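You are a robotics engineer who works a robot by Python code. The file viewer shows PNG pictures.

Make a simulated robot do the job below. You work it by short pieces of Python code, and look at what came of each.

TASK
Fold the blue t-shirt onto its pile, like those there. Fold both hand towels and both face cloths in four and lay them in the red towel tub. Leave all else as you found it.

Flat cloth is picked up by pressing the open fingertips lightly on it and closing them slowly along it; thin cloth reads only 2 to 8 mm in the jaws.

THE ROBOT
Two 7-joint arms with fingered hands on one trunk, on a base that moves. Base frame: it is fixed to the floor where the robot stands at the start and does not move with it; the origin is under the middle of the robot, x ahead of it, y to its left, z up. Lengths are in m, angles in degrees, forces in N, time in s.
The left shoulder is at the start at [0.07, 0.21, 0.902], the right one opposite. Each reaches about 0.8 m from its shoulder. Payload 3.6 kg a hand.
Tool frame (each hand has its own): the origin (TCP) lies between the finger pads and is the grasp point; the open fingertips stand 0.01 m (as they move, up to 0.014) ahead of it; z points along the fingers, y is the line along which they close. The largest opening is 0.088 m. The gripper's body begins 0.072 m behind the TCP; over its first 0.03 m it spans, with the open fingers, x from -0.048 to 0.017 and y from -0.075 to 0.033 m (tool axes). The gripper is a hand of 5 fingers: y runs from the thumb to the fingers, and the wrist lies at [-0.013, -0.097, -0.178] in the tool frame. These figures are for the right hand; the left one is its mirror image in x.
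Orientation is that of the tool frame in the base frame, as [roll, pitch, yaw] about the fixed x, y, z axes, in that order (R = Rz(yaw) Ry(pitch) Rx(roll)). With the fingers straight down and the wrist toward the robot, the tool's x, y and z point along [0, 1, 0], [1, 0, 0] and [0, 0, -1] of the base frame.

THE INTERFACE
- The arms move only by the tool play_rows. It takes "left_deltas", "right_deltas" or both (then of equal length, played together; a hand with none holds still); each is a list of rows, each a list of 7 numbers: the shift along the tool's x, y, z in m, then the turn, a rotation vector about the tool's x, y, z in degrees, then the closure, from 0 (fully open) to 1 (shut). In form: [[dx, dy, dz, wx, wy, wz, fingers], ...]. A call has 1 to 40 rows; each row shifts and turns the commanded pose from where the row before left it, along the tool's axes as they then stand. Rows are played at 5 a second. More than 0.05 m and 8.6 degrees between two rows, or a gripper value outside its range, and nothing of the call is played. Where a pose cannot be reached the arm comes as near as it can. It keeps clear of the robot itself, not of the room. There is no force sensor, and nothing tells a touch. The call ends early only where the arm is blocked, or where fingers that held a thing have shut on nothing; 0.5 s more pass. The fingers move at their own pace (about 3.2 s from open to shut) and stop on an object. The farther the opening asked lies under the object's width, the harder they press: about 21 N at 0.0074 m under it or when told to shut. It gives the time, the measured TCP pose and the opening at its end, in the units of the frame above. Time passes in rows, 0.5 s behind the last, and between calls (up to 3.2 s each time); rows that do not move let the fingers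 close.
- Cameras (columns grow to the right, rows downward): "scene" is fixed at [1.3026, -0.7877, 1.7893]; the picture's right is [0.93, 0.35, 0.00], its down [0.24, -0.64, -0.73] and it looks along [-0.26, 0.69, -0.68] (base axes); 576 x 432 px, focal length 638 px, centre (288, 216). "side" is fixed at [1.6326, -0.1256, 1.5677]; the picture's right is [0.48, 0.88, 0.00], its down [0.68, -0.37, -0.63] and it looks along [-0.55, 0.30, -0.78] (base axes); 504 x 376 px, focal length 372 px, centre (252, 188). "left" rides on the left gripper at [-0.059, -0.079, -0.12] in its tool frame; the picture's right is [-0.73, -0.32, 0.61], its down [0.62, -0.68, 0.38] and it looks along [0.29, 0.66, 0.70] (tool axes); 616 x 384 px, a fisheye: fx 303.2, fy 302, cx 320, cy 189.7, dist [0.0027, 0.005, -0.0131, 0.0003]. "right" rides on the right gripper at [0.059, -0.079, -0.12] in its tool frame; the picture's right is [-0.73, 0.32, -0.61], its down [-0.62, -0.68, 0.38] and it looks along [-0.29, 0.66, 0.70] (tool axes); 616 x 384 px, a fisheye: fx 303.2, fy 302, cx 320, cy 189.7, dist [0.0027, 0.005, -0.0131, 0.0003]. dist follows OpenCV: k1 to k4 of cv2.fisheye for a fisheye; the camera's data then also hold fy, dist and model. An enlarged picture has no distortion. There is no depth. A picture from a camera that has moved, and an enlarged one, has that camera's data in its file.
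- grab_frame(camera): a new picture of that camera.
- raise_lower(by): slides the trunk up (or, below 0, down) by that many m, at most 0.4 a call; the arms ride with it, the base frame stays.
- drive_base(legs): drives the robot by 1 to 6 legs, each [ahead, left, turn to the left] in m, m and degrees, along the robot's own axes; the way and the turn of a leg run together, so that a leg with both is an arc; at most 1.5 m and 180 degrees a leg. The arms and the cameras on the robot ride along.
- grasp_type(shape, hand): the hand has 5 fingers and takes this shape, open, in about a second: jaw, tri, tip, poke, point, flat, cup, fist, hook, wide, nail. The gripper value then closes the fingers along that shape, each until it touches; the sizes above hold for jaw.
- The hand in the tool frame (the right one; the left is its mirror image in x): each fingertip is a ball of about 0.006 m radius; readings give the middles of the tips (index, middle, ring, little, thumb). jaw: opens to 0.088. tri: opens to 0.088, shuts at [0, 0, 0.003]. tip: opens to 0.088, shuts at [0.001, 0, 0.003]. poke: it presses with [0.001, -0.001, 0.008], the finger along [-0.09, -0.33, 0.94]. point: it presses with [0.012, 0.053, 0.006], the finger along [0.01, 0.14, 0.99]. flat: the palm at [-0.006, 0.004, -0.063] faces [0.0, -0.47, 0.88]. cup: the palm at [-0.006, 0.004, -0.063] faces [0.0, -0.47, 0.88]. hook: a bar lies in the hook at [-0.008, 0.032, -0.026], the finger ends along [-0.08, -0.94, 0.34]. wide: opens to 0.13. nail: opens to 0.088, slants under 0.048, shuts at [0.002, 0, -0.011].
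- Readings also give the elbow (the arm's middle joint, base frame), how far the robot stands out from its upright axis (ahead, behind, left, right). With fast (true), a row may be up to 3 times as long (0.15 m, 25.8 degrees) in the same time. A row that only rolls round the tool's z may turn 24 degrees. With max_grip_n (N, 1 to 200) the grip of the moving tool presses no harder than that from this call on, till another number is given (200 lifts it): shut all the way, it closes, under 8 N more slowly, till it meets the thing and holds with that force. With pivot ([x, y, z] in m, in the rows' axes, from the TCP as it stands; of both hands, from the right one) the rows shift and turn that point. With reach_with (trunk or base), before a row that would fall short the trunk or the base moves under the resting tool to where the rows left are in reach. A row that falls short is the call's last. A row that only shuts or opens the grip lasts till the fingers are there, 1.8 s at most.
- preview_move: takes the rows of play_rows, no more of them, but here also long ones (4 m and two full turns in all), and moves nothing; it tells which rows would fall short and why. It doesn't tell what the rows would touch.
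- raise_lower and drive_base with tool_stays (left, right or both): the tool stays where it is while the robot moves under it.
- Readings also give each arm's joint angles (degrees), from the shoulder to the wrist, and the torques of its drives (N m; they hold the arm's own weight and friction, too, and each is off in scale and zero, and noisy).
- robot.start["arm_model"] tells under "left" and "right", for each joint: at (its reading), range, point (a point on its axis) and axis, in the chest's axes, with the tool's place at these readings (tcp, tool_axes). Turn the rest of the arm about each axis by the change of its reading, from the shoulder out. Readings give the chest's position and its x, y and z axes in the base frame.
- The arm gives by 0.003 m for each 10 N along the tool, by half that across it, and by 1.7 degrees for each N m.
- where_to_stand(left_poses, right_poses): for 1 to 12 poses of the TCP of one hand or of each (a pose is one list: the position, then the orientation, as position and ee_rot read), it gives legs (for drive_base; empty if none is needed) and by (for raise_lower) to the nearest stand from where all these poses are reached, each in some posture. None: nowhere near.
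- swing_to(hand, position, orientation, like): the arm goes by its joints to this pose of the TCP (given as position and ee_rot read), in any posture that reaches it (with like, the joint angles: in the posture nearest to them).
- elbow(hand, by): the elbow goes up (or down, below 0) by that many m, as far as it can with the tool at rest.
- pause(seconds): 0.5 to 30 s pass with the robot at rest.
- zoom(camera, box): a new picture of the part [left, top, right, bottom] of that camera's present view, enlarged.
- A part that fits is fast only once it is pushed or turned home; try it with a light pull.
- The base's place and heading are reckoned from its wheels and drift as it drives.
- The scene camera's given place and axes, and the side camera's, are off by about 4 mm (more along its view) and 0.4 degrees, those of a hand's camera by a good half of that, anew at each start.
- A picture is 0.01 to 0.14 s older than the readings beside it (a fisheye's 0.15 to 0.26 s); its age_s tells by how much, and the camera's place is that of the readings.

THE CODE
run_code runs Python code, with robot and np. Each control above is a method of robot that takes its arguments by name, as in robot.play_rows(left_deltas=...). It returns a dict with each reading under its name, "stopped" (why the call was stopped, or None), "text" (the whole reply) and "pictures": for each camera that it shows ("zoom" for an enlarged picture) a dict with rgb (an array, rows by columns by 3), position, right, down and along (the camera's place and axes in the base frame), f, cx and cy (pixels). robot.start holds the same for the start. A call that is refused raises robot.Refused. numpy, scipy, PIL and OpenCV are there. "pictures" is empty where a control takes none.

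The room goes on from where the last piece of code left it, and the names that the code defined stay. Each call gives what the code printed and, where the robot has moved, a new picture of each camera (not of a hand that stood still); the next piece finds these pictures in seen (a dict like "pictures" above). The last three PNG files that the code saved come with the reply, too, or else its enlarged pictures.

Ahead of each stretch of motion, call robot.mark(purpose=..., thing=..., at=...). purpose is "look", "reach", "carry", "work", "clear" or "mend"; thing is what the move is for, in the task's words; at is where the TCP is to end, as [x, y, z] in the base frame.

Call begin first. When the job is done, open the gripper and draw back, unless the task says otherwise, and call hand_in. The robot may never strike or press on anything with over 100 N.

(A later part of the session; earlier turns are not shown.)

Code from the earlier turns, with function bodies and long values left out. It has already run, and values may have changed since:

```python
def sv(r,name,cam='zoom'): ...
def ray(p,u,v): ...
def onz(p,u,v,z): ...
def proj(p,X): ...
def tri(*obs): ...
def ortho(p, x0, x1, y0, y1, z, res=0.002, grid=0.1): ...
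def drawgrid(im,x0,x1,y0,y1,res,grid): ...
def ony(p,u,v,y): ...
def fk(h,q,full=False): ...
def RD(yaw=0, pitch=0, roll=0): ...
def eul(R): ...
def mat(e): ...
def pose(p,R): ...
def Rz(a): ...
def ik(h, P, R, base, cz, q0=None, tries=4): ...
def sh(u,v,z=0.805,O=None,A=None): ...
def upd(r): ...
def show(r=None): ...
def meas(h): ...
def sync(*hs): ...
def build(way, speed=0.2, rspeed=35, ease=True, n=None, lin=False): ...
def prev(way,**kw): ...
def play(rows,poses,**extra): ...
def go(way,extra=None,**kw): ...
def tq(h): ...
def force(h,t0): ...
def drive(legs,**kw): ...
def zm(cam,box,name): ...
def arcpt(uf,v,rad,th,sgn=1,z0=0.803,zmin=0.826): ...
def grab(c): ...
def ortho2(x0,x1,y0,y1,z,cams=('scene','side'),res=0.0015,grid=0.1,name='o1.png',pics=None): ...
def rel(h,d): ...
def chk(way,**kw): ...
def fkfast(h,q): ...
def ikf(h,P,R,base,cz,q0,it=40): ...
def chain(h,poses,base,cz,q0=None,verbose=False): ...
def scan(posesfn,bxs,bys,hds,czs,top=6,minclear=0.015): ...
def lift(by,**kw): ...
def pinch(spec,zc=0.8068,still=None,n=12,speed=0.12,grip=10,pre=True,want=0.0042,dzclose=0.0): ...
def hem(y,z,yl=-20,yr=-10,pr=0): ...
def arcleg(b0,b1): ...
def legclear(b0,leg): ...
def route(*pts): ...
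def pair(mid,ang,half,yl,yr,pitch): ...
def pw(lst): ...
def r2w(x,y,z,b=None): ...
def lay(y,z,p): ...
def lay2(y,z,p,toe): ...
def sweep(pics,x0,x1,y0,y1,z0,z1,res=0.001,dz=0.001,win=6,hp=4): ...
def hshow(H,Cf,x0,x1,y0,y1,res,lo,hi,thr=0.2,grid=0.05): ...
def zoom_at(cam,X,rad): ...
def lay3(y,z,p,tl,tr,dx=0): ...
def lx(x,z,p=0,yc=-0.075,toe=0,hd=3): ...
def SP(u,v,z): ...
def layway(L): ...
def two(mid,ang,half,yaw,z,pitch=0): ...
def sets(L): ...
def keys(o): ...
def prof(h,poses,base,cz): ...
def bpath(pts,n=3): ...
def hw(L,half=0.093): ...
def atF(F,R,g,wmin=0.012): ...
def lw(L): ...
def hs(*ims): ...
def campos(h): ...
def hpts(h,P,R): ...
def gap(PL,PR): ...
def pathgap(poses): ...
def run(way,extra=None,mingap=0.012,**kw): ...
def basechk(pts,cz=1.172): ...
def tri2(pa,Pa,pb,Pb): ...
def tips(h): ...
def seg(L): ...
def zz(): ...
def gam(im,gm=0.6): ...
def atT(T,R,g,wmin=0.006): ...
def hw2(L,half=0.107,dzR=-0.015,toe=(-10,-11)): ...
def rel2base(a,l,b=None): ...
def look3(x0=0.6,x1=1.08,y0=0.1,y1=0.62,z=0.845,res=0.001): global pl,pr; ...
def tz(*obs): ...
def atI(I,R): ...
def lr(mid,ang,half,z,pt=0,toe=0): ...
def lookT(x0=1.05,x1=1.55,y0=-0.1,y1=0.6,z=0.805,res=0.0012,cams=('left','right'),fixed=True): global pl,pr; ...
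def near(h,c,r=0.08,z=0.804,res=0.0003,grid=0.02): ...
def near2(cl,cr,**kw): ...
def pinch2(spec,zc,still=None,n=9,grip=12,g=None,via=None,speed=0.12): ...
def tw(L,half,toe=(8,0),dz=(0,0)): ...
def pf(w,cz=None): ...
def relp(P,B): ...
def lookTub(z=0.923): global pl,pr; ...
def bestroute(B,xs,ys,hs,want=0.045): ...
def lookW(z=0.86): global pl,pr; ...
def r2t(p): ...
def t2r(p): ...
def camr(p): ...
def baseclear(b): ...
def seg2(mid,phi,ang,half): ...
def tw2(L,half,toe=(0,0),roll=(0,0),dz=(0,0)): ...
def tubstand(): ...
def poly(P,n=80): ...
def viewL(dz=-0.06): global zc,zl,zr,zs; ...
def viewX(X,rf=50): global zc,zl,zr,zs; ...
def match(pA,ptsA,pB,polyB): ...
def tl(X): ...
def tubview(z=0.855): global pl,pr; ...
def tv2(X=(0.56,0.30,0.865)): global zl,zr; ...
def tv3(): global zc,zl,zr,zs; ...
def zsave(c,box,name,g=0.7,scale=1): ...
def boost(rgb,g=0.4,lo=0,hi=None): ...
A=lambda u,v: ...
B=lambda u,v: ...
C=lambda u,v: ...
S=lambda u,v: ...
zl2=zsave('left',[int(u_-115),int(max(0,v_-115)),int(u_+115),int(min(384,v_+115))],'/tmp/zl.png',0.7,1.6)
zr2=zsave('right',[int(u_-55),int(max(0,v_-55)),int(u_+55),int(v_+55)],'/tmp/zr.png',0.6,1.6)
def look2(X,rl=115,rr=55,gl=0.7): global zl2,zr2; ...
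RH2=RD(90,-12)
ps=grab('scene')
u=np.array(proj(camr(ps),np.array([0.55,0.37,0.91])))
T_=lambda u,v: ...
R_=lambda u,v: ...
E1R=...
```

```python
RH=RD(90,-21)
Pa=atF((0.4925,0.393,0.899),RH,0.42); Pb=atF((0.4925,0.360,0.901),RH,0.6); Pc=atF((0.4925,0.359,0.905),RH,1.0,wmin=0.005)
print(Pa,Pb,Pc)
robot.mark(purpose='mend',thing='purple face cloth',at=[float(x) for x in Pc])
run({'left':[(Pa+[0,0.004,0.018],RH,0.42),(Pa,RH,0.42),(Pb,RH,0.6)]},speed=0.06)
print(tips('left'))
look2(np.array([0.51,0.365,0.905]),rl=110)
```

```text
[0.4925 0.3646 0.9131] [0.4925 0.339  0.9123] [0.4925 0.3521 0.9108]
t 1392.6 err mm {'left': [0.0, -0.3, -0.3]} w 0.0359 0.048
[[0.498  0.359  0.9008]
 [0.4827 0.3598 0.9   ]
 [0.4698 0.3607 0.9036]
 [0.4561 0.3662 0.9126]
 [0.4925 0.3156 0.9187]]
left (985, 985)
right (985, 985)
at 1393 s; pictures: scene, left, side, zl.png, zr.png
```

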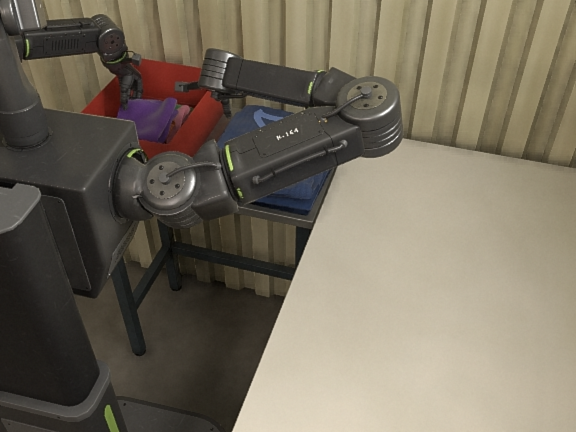

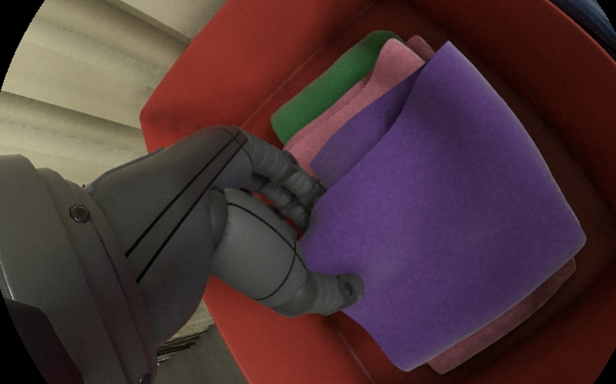

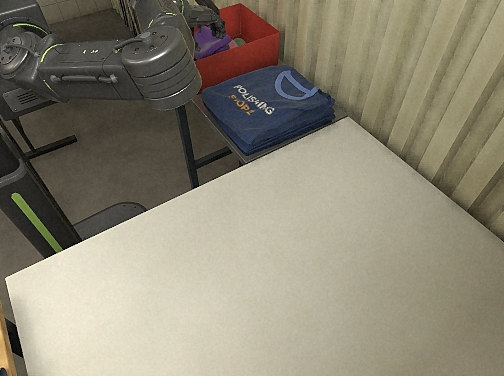

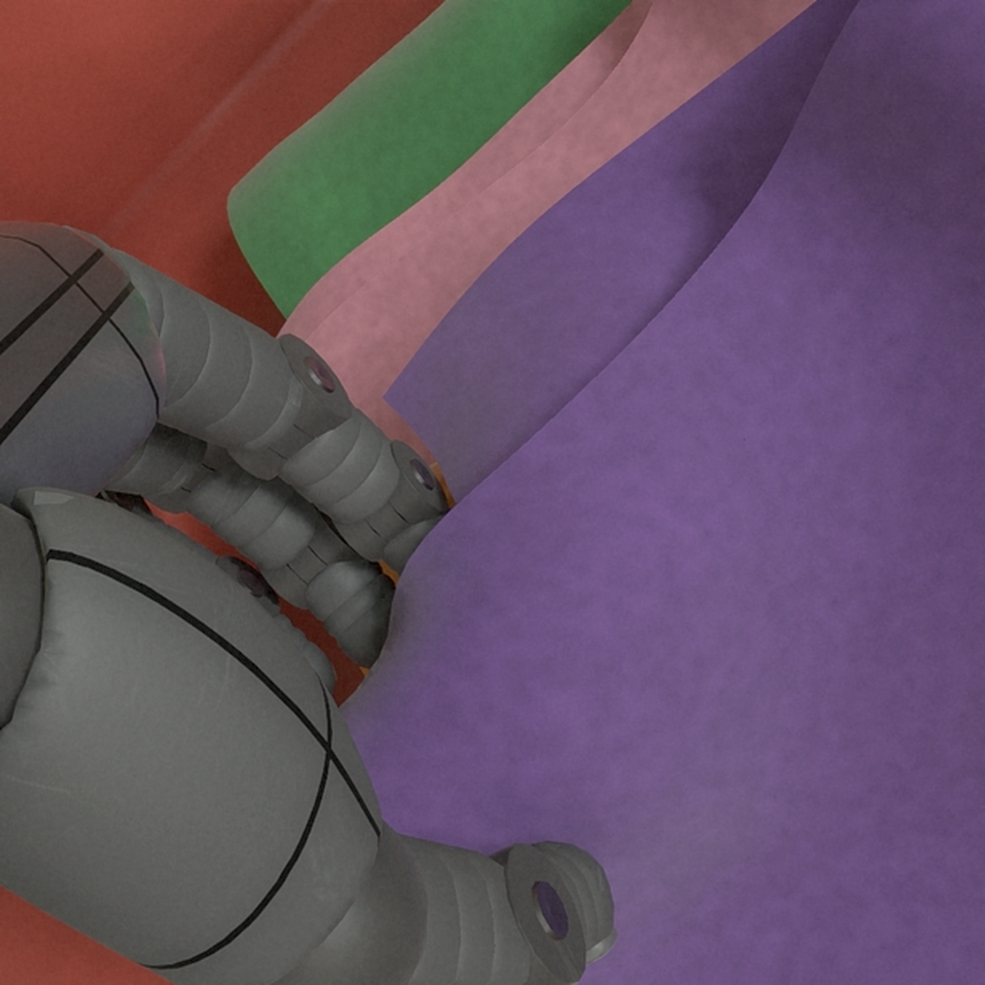

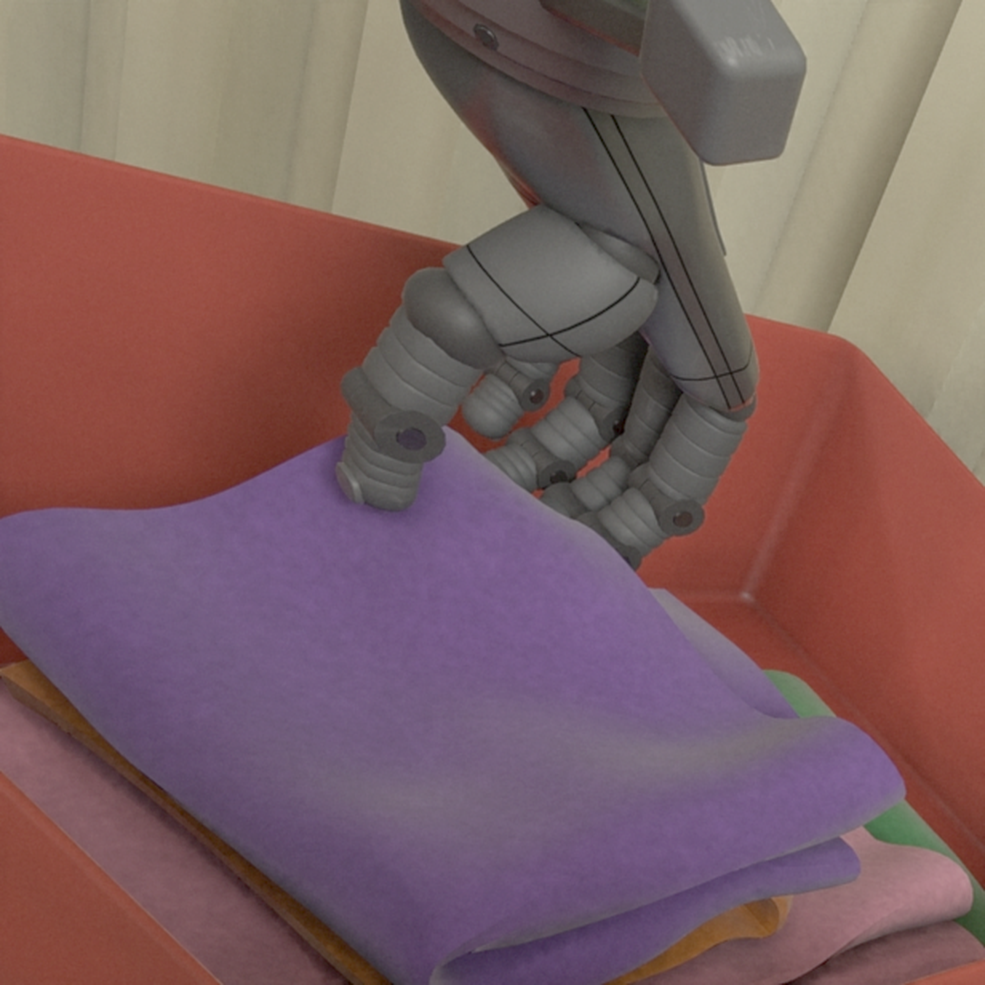

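```python
R1=RD(90,-11)
Pd=atF((0.492,0.359,0.900),R1,0.6); Pe=atF((0.492,0.357,0.902),RD(90,-14),1.0,wmin=0.005)
run({'left':[(Pd,R1,0.6)]},n=3)
go({'left':[(Pe,RD(90,-14),1.0)]},n=8,ease=False,extra={'max_grip_n':8})
show(); print(tips('left'))
look2(np.array([0.51,0.365,0.905]),rl=110)
```

```text
t 1393.8 err mm {'left': [0.2, -0.1, -0.3]} w 0.0359 0.048
t 1395.9 err mm {'left': [0.6, -0.8, -0.3]} w 0.0129 0.048
left [0.4926, 0.3487, 0.9067] [-166.1, -0.1, 180.0] w 0.0129 q [92.0, 28.2, -108.3, 68.0, 82.6, -56.2, 41.3] elb [0.343, 0.046, 1.177]
right [0.8311, 0.1832, 1.0805] [165.9, 0.2, -166.5] w 0.048 q [122.0, 62.8, -111.7, 140.2, -125.6, 66.2, -102.1] elb [1.152, -0.041, 1.254]
base [0.697, -0.2833, 93.4] chest [0.696, -0.2823, 1.1764] t 1395.9 stopped None
[[0.498  0.3578 0.9021]
 [0.4833 0.3591 0.9009]
 [0.4702 0.3564 0.9055]
 [0.4569 0.3605 0.9146]
 [0.4937 0.3427 0.907 ]]
left (985, 985)
right (985, 985)
at 1396 s; pictures: scene, left, side, zl.png, zr.png
```

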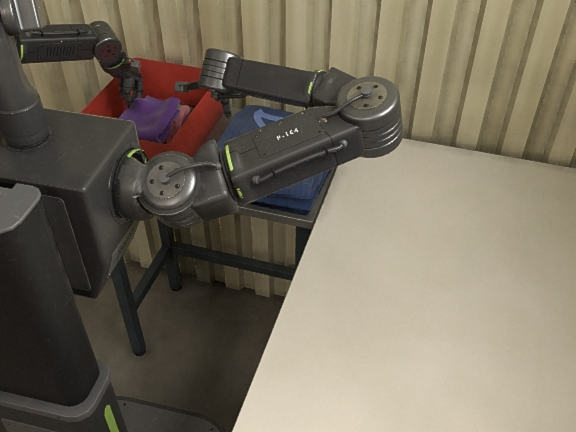

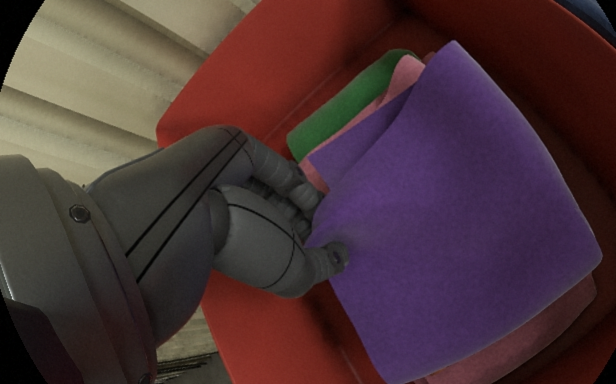

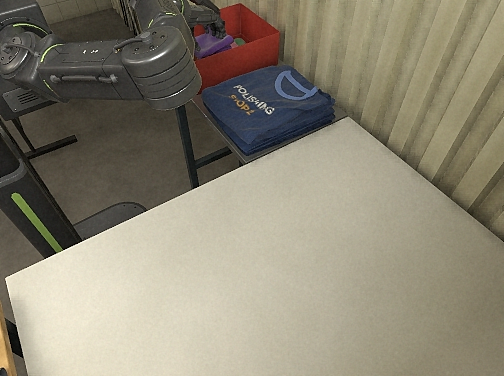

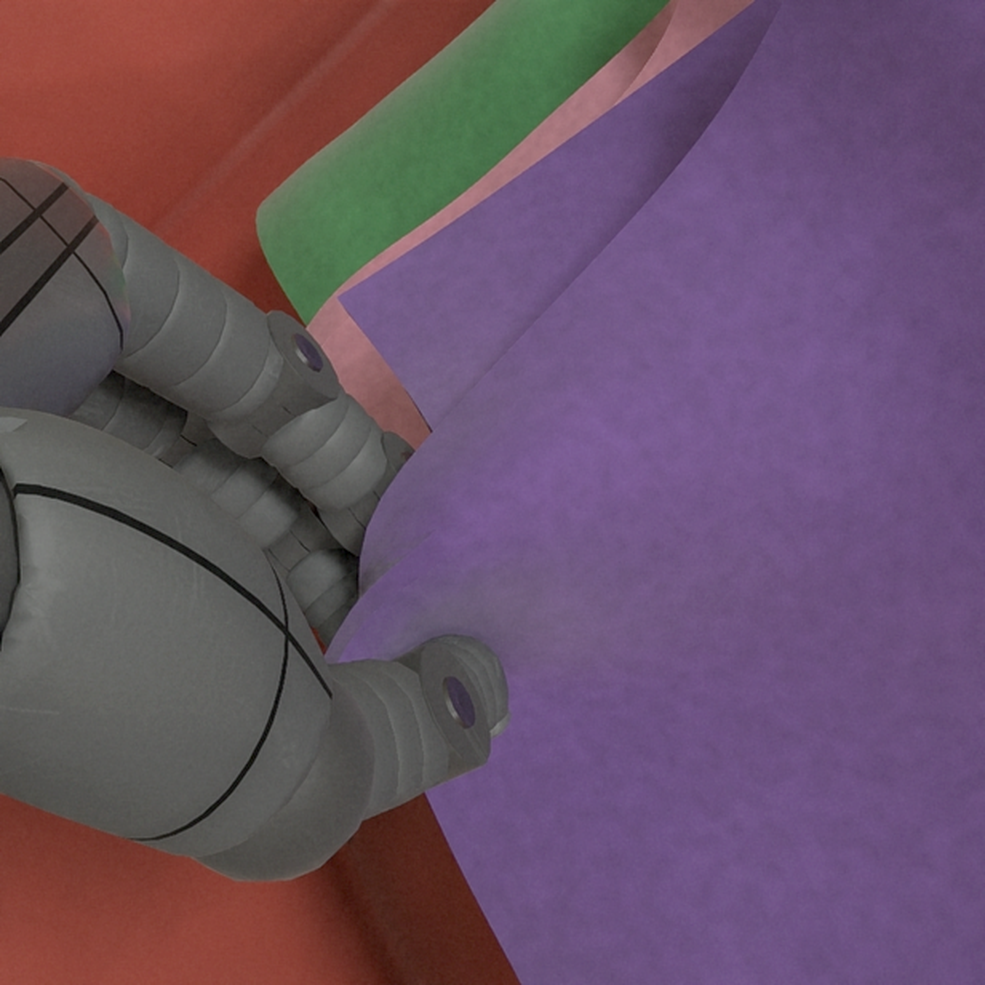

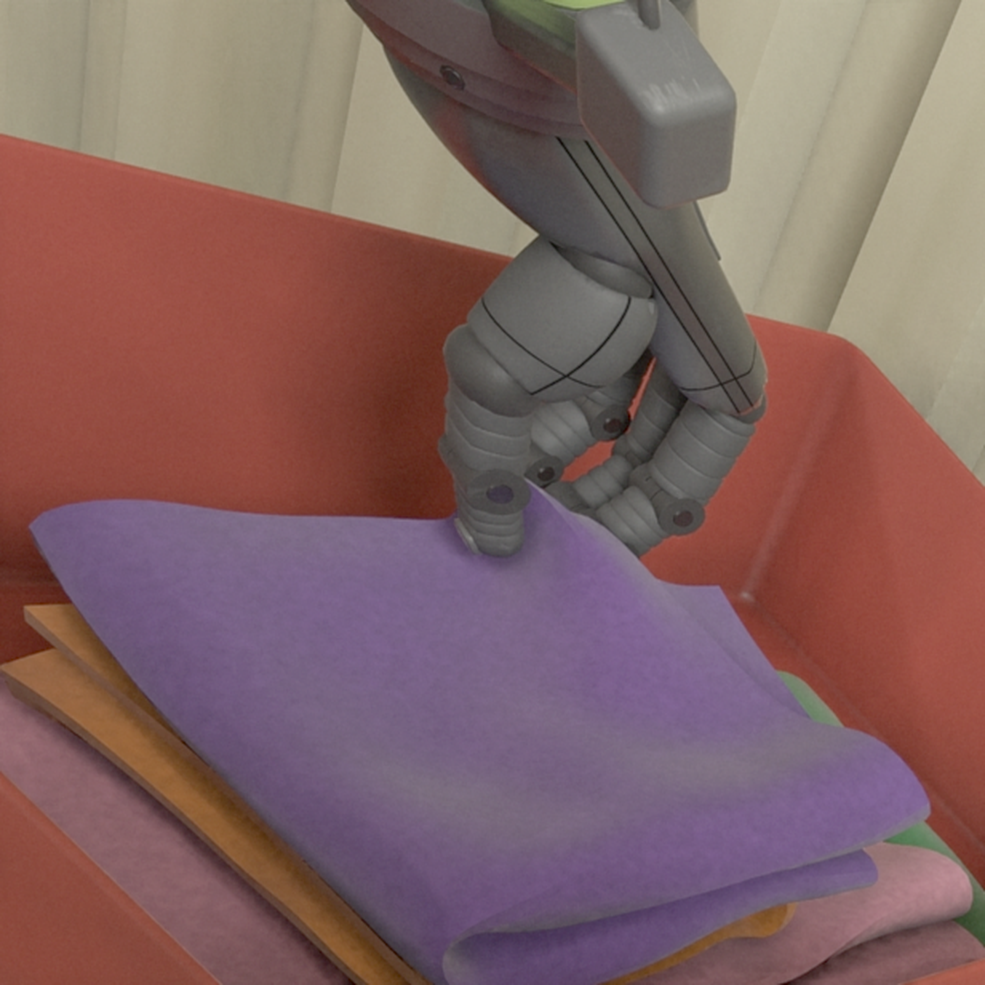

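```python
run({'left':[(np.array([0.495,0.352,0.930]),RD(90,-16),1.0)]},n=6)
show(); print(tips('left'))
look2(np.array([0.52,0.35,0.91]),rl=130,rr=65)
```

```text
t 1397.4 err mm {'left': [0.5, -0.5, -0.4]} w 0.0125 0.048
left [0.4955, 0.3515, 0.9296] [-164.0, 0.1, -180.0] w 0.0125 q [94.2, 26.6, -108.0, 65.1, 87.3, -59.6, 38.1] elb [0.351, 0.049, 1.189]
right [0.8311, 0.1832, 1.0805] [165.9, 0.2, -166.5] w 0.048 q [121.9, 62.8, -111.8, 140.3, -125.8, 66.2, -102.1] elb [1.152, -0.041, 1.255]
base [0.697, -0.2833, 93.4] chest [0.696, -0.2823, 1.1771] t 1397.4 stopped None
[[0.5007 0.359  0.9252]
 [0.4871 0.3612 0.9252]
 [0.4724 0.3584 0.9279]
 [0.4602 0.3631 0.9371]
 [0.4966 0.3455 0.9301]]
left (985, 985)
right (985, 985)
at 1397 s; pictures: scene, left, side, zl.png, zr.png
```

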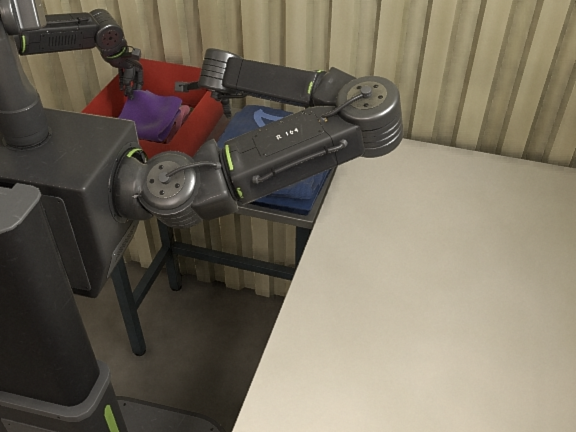

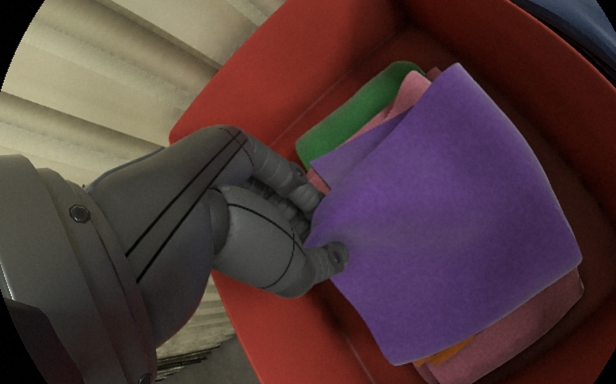

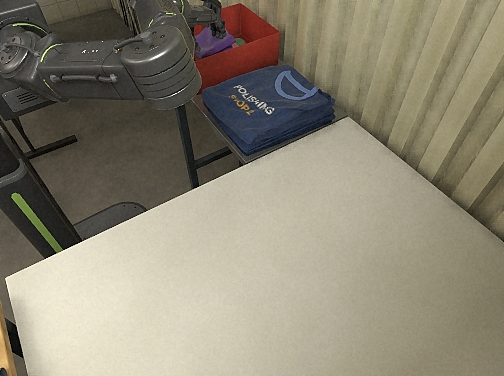

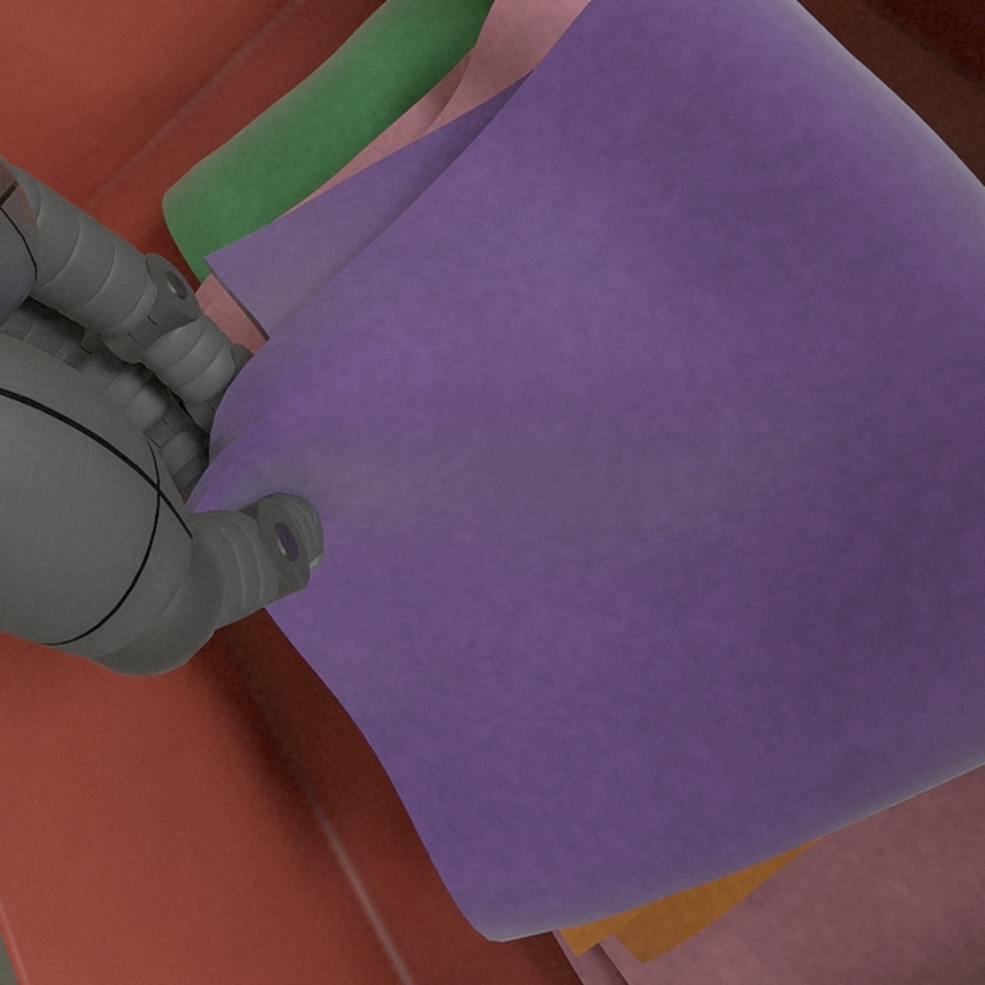

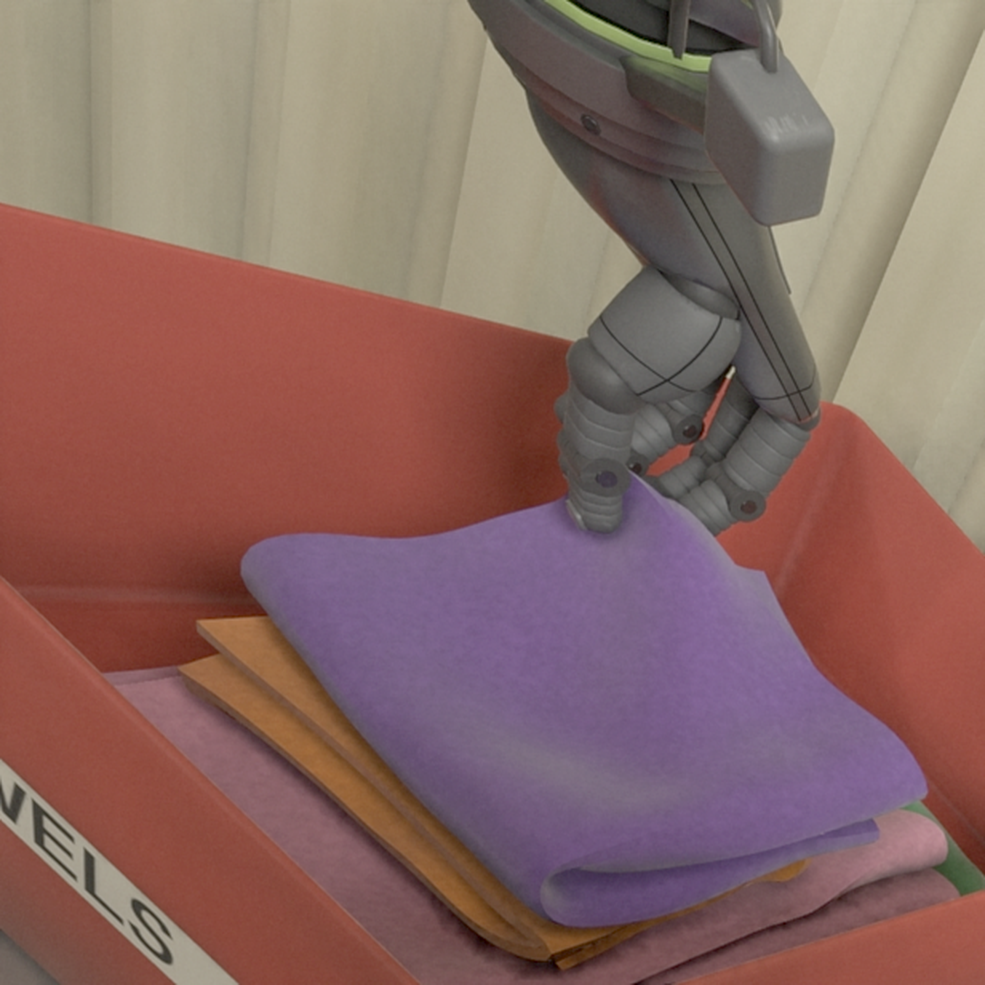

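```python
T_=lambda u,v:(zl2,u/1.6,v/1.6); R_=lambda u,v:(zr2,u/1.6,v/1.6)
for n,obs in {'c2':[T_(205,257),R_(765,571)],'spineL':[T_(492,938),R_(243,570)],'o1':[T_(578,955),R_(197,622)],'o2':[T_(640,964),R_(178,668)]}.items():
    X,e=tri(*obs); print(n,np.round(X,3),e)
ps=grab('scene'); u=np.array(proj(camr(ps),np.array([0.55,0.37,0.92])))
pS2=zsave('scene',[int(u[0]-44),int(u[1]-33),int(u[0]+44),int(u[1]+33)],'/tmp/zs.png',0.7,1.6)
ps=grab('side'); u=np.array(proj(camr(ps),np.array([0.55,0.36,0.92])))
pS3=zsave('side',[int(u[0]-40),max(0,int(u[1]-30)),int(u[0]+40),max(0,int(u[1]-30))+60],'/tmp/zd.png',0.7,1.8)
```

```text
c2 [0.509 0.399 0.925] [0.0019, 0.0019]
spineL [0.47  0.274 0.877] [0.0001, 0.0001]
o1 [0.477 0.261 0.863] [0.0013, 0.0013]
o2 [0.483 0.253 0.853] [0.001, 0.001]
scene (921, 691)
side (907, 676)
at 1397 s; pictures: zs.png, zd.png
```

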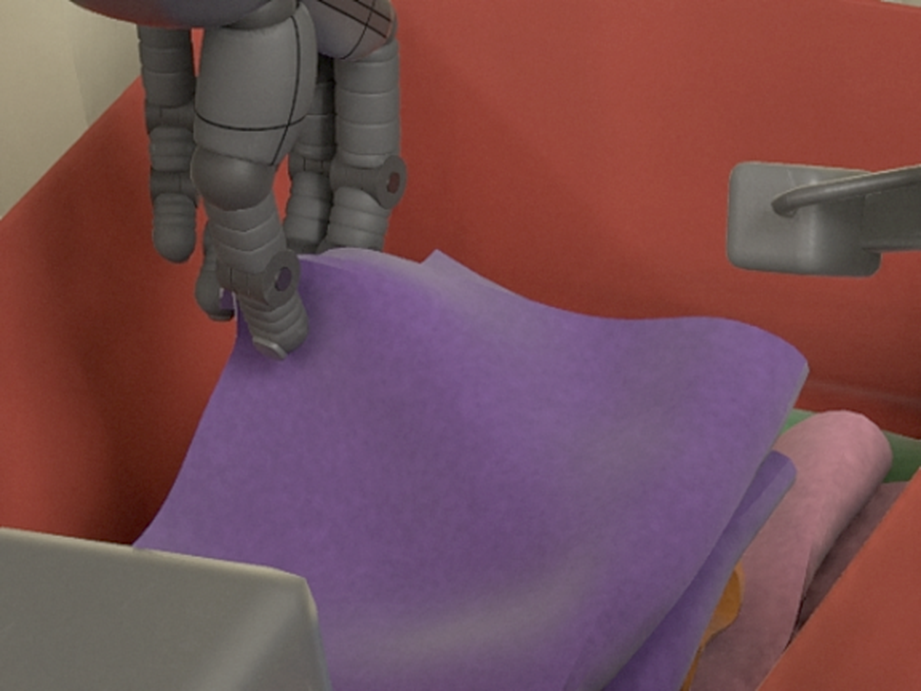

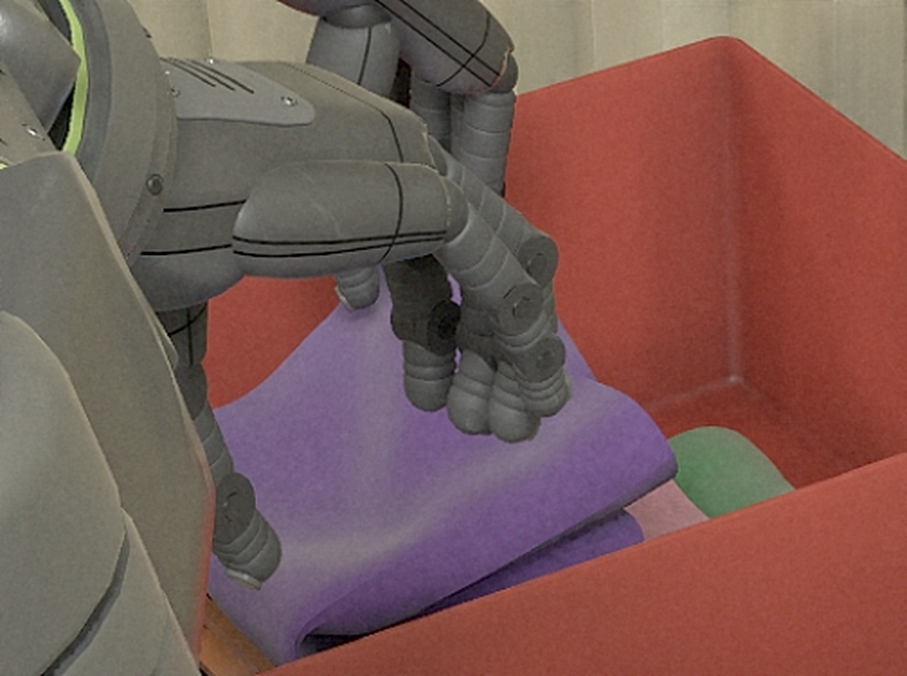

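```python
robot.mark(purpose='mend',thing='purple face cloth',at=[0.522,0.383,0.932])
run({'left':[(np.array([0.508,0.370,0.944]),RD(88,-16),1.0)]},n=6)
show(); print(tips('left'))
look2(np.array([0.53,0.36,0.92]),rl=130,rr=65)
```

```text
t 1399.0 err mm {'left': [0.5, -0.3, -0.5]} w 0.0125 0.048
left [0.5085, 0.3697, 0.9435] [-164.2, -0.1, 178.1] w 0.0125 q [93.8, 22.0, -105.9, 57.4, 89.5, -61.4, 32.1] elb [0.374, 0.059, 1.189]
right [0.8313, 0.1833, 1.0805] [165.9, 0.2, -166.5] w 0.048 q [121.9, 62.9, -111.8, 140.3, -125.8, 66.2, -102.0] elb [1.152, -0.041, 1.255]
base [0.697, -0.2833, 93.4] chest [0.6962, -0.2822, 1.1771] t 1399.0 stopped None
[[0.5139 0.377  0.9391]
 [0.5004 0.3797 0.9392]
 [0.4856 0.3774 0.9419]
 [0.4736 0.3825 0.9512]
 [0.5094 0.3637 0.9439]]
left (985, 985)
right (985, 985)
at 1399 s; pictures: scene, left, side, zl.png, zr.png
```

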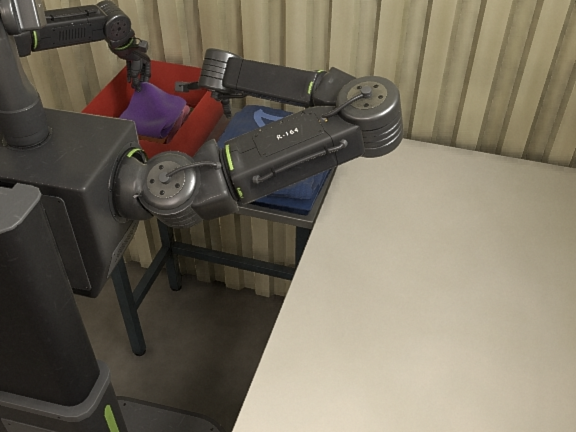

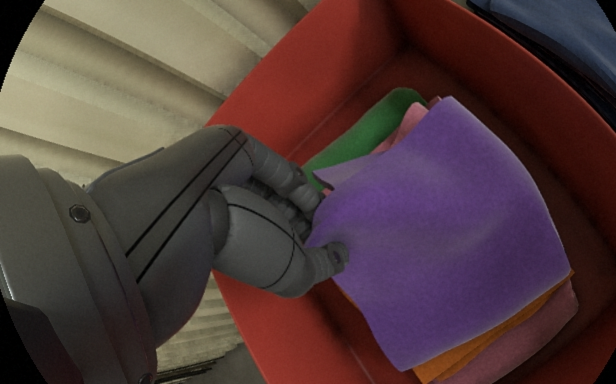

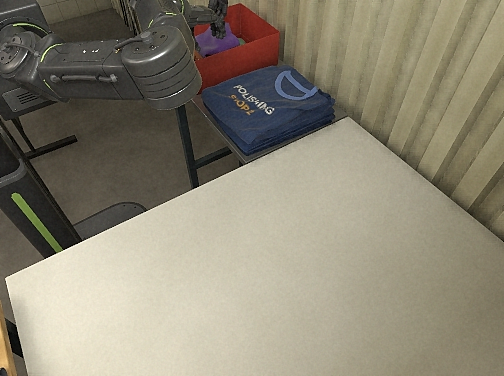

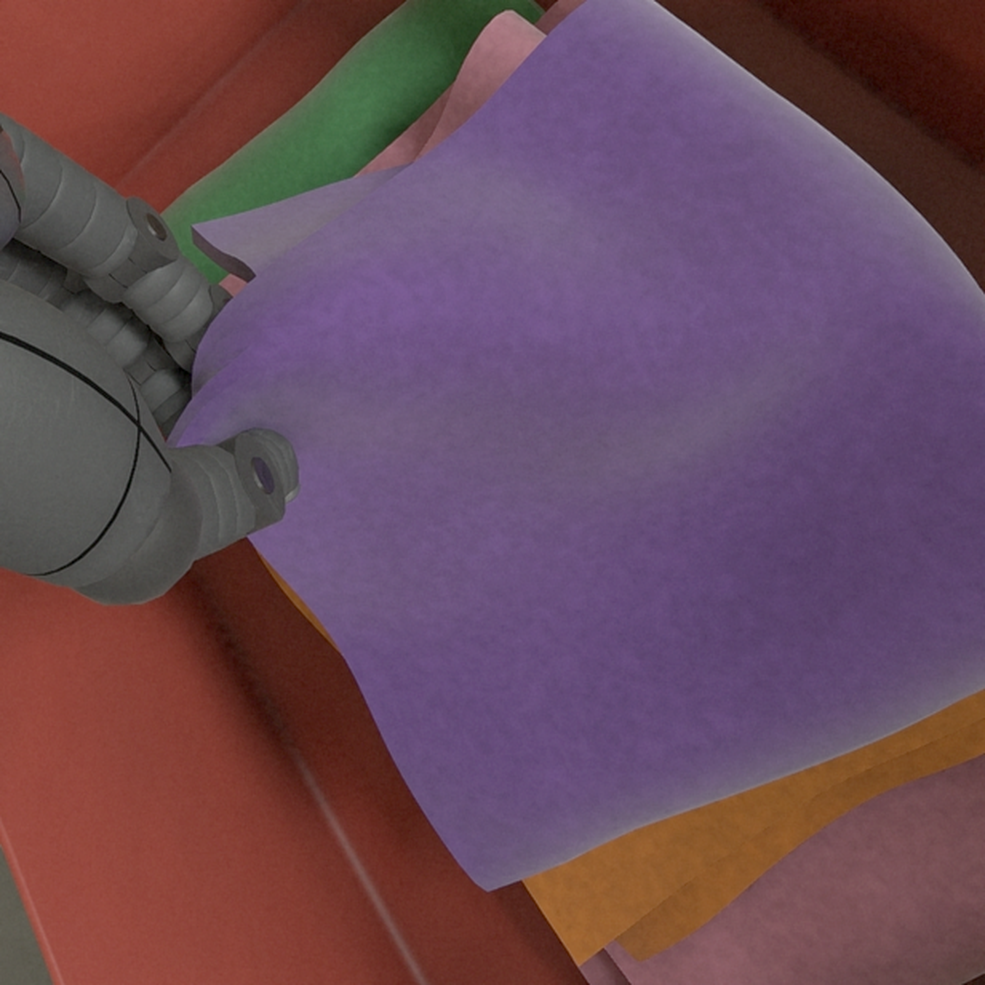

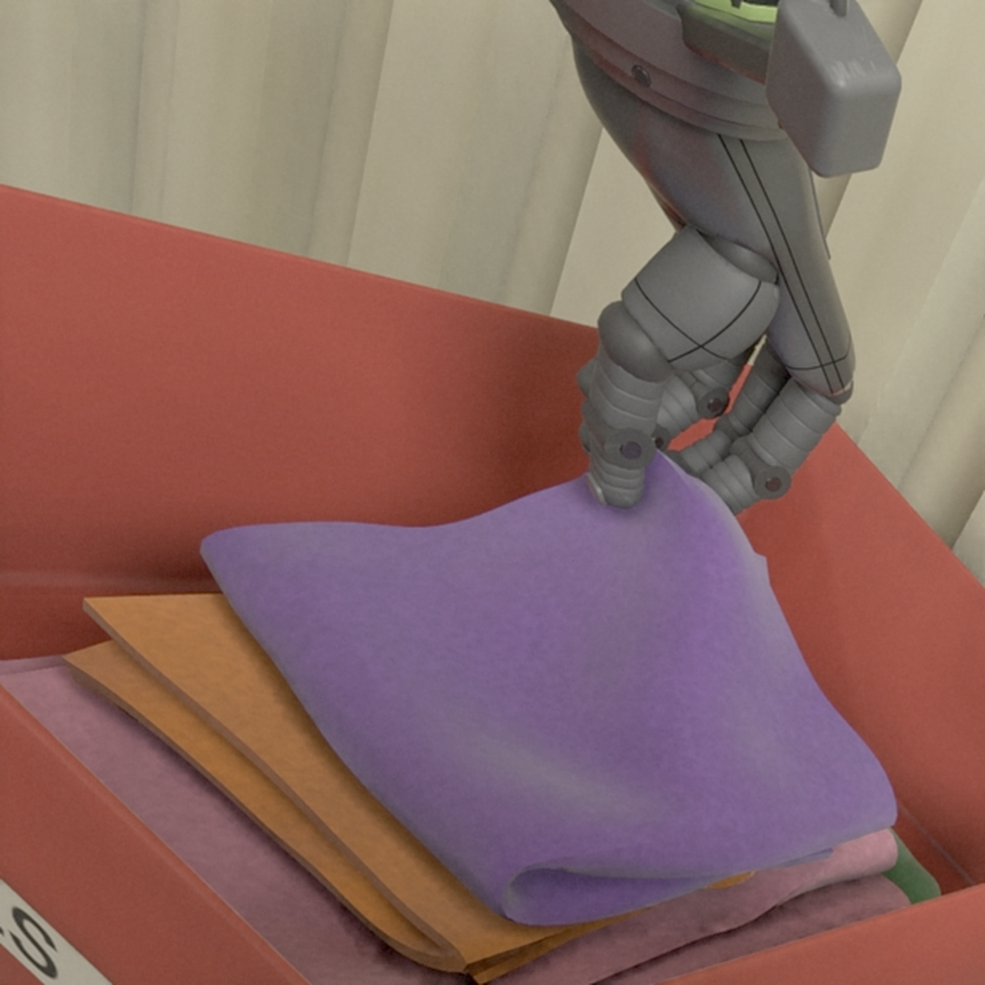

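```python
T_=lambda u,v:(zl2,u/1.6,v/1.6); R_=lambda u,v:(zr2,u/1.6,v/1.6)
for n,obs in {'c2':[T_(192,226),R_(764,557)],'spineL':[T_(488,890),R_(202,547)],'o1':[T_(583,965),R_(84,599)],'o2':[T_(640,961),R_(63,658)]}.items():
    X,e=tri(*obs); print(n,np.round(X,3),e,'rel',np.round(X-meas('left')[0],3))
ps=grab('scene'); u=np.array(proj(camr(ps),np.array([0.56,0.38,0.925])))
pS2=zsave('scene',[int(u[0]-44),int(u[1]-33),int(u[0]+44),int(u[1]+33)],'/tmp/zs.png',0.7,1.6)
zz2=zsave('left',[280,150,380,250],'/tmp/zl3.png',0.55,1.4)
```

```text
c2 [0.52  0.414 0.934] [0.0023, 0.0023] rel [ 0.011  0.044 -0.009]
spineL [0.477 0.284 0.885] [0.0014, 0.0014] rel [-0.031 -0.085 -0.058]
o1 [0.478 0.261 0.866] [0.0019, 0.0019] rel [-0.031 -0.108 -0.077]
o2 [0.484 0.254 0.853] [0.0017, 0.0017] rel [-0.025 -0.116 -0.091]
scene (921, 691)
left (862, 862)
at 1399 s; pictures: zs.png, zl3.png
```

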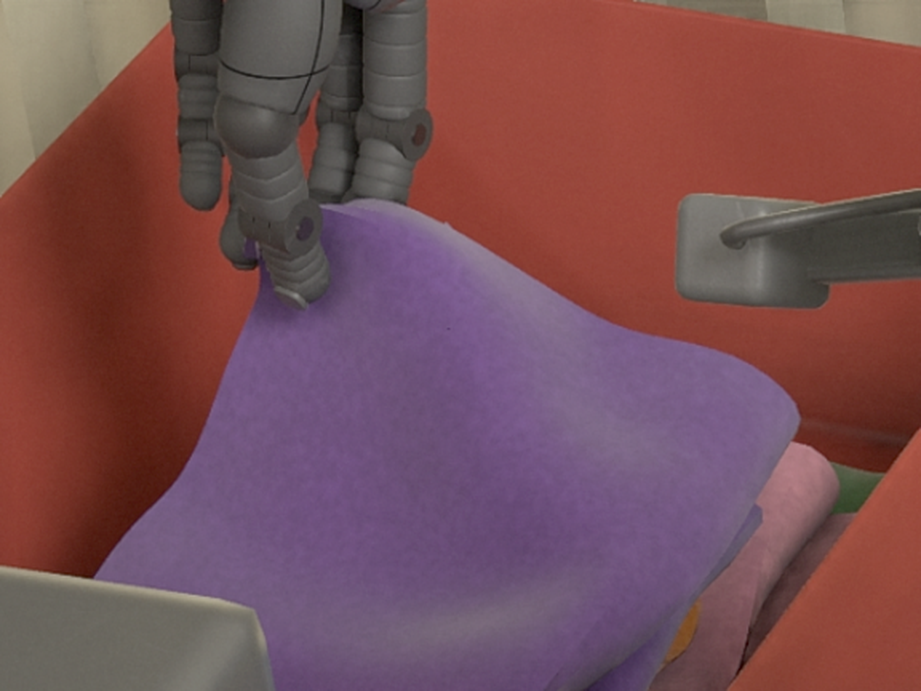

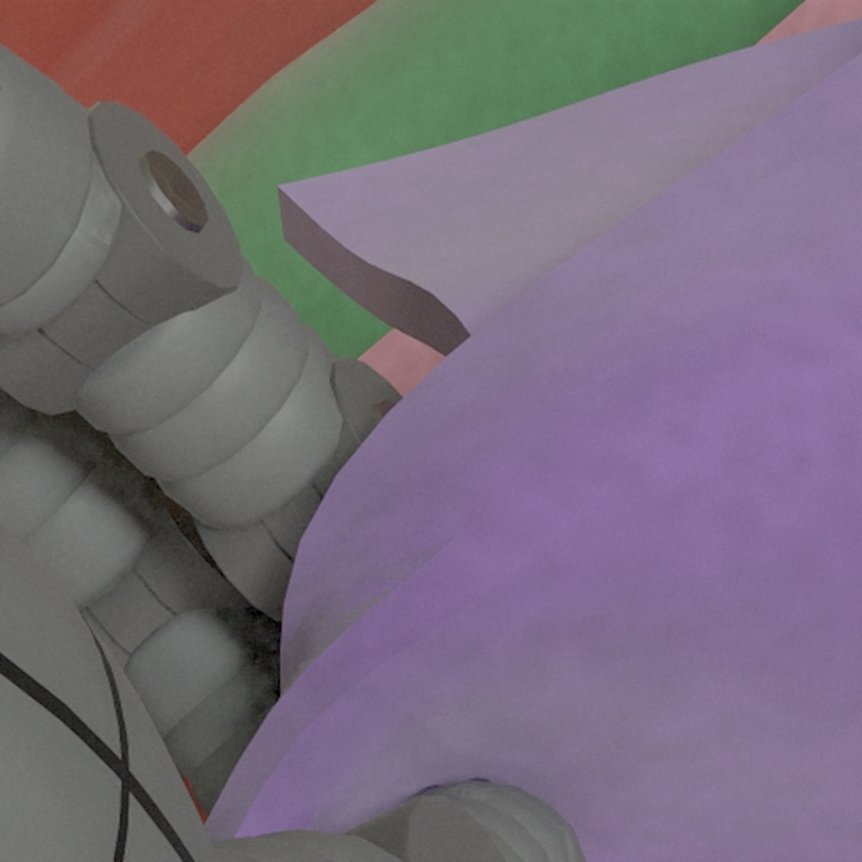

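```python
robot.mark(purpose='mend',thing='purple face cloth',at=[0.53,0.31,1.10])
w={'left':[(np.array([0.51,0.335,0.985]),RD(88,-10),1.0),(np.array([0.52,0.30,1.04]),RD(88,-3),1.0),(np.array([0.53,0.31,1.10]),RD(88,0),1.0)]}
pf(w)
run(w,speed=0.08,extra={'max_grip_n':11})
show()
look2(np.array([0.54,0.32,0.98]),rl=150,rr=90)
ps=grab('scene'); u=np.array(proj(camr(ps),np.array([0.56,0.33,0.98])))
pS2=zsave('scene',[int(u[0]-80),max(0,int(u[1]-60)),int(u[0]+80),max(0,int(u[1]-60))+120],'/tmp/zs.png',0.7,1.6)
```

```text
{'left': [25, 24, 23]}
t 1402.2 err mm {'left': [0.2, -0.1, 0.2]} w 0.0109 0.048
left [0.5302, 0.3099, 1.1002] [-179.9, 0.1, 178.2] w 0.0109 q [113.9, 36.5, -104.9, 93.4, 79.1, -65.5, 55.7] elb [0.307, 0.004, 1.276]
right [0.8311, 0.1833, 1.0805] [165.9, 0.2, -166.5] w 0.048 q [122.0, 62.8, -111.7, 140.2, -125.6, 66.2, -102.1] elb [1.152, -0.041, 1.254]
base [0.697, -0.2833, 93.4] chest [0.696, -0.2826, 1.1764] t 1402.2 stopped None
left (985, 985)
right (985, 985)
scene (921, 691)
at 1404 s; pictures: scene, left, side, zl.png, zr.png, zs.png
```

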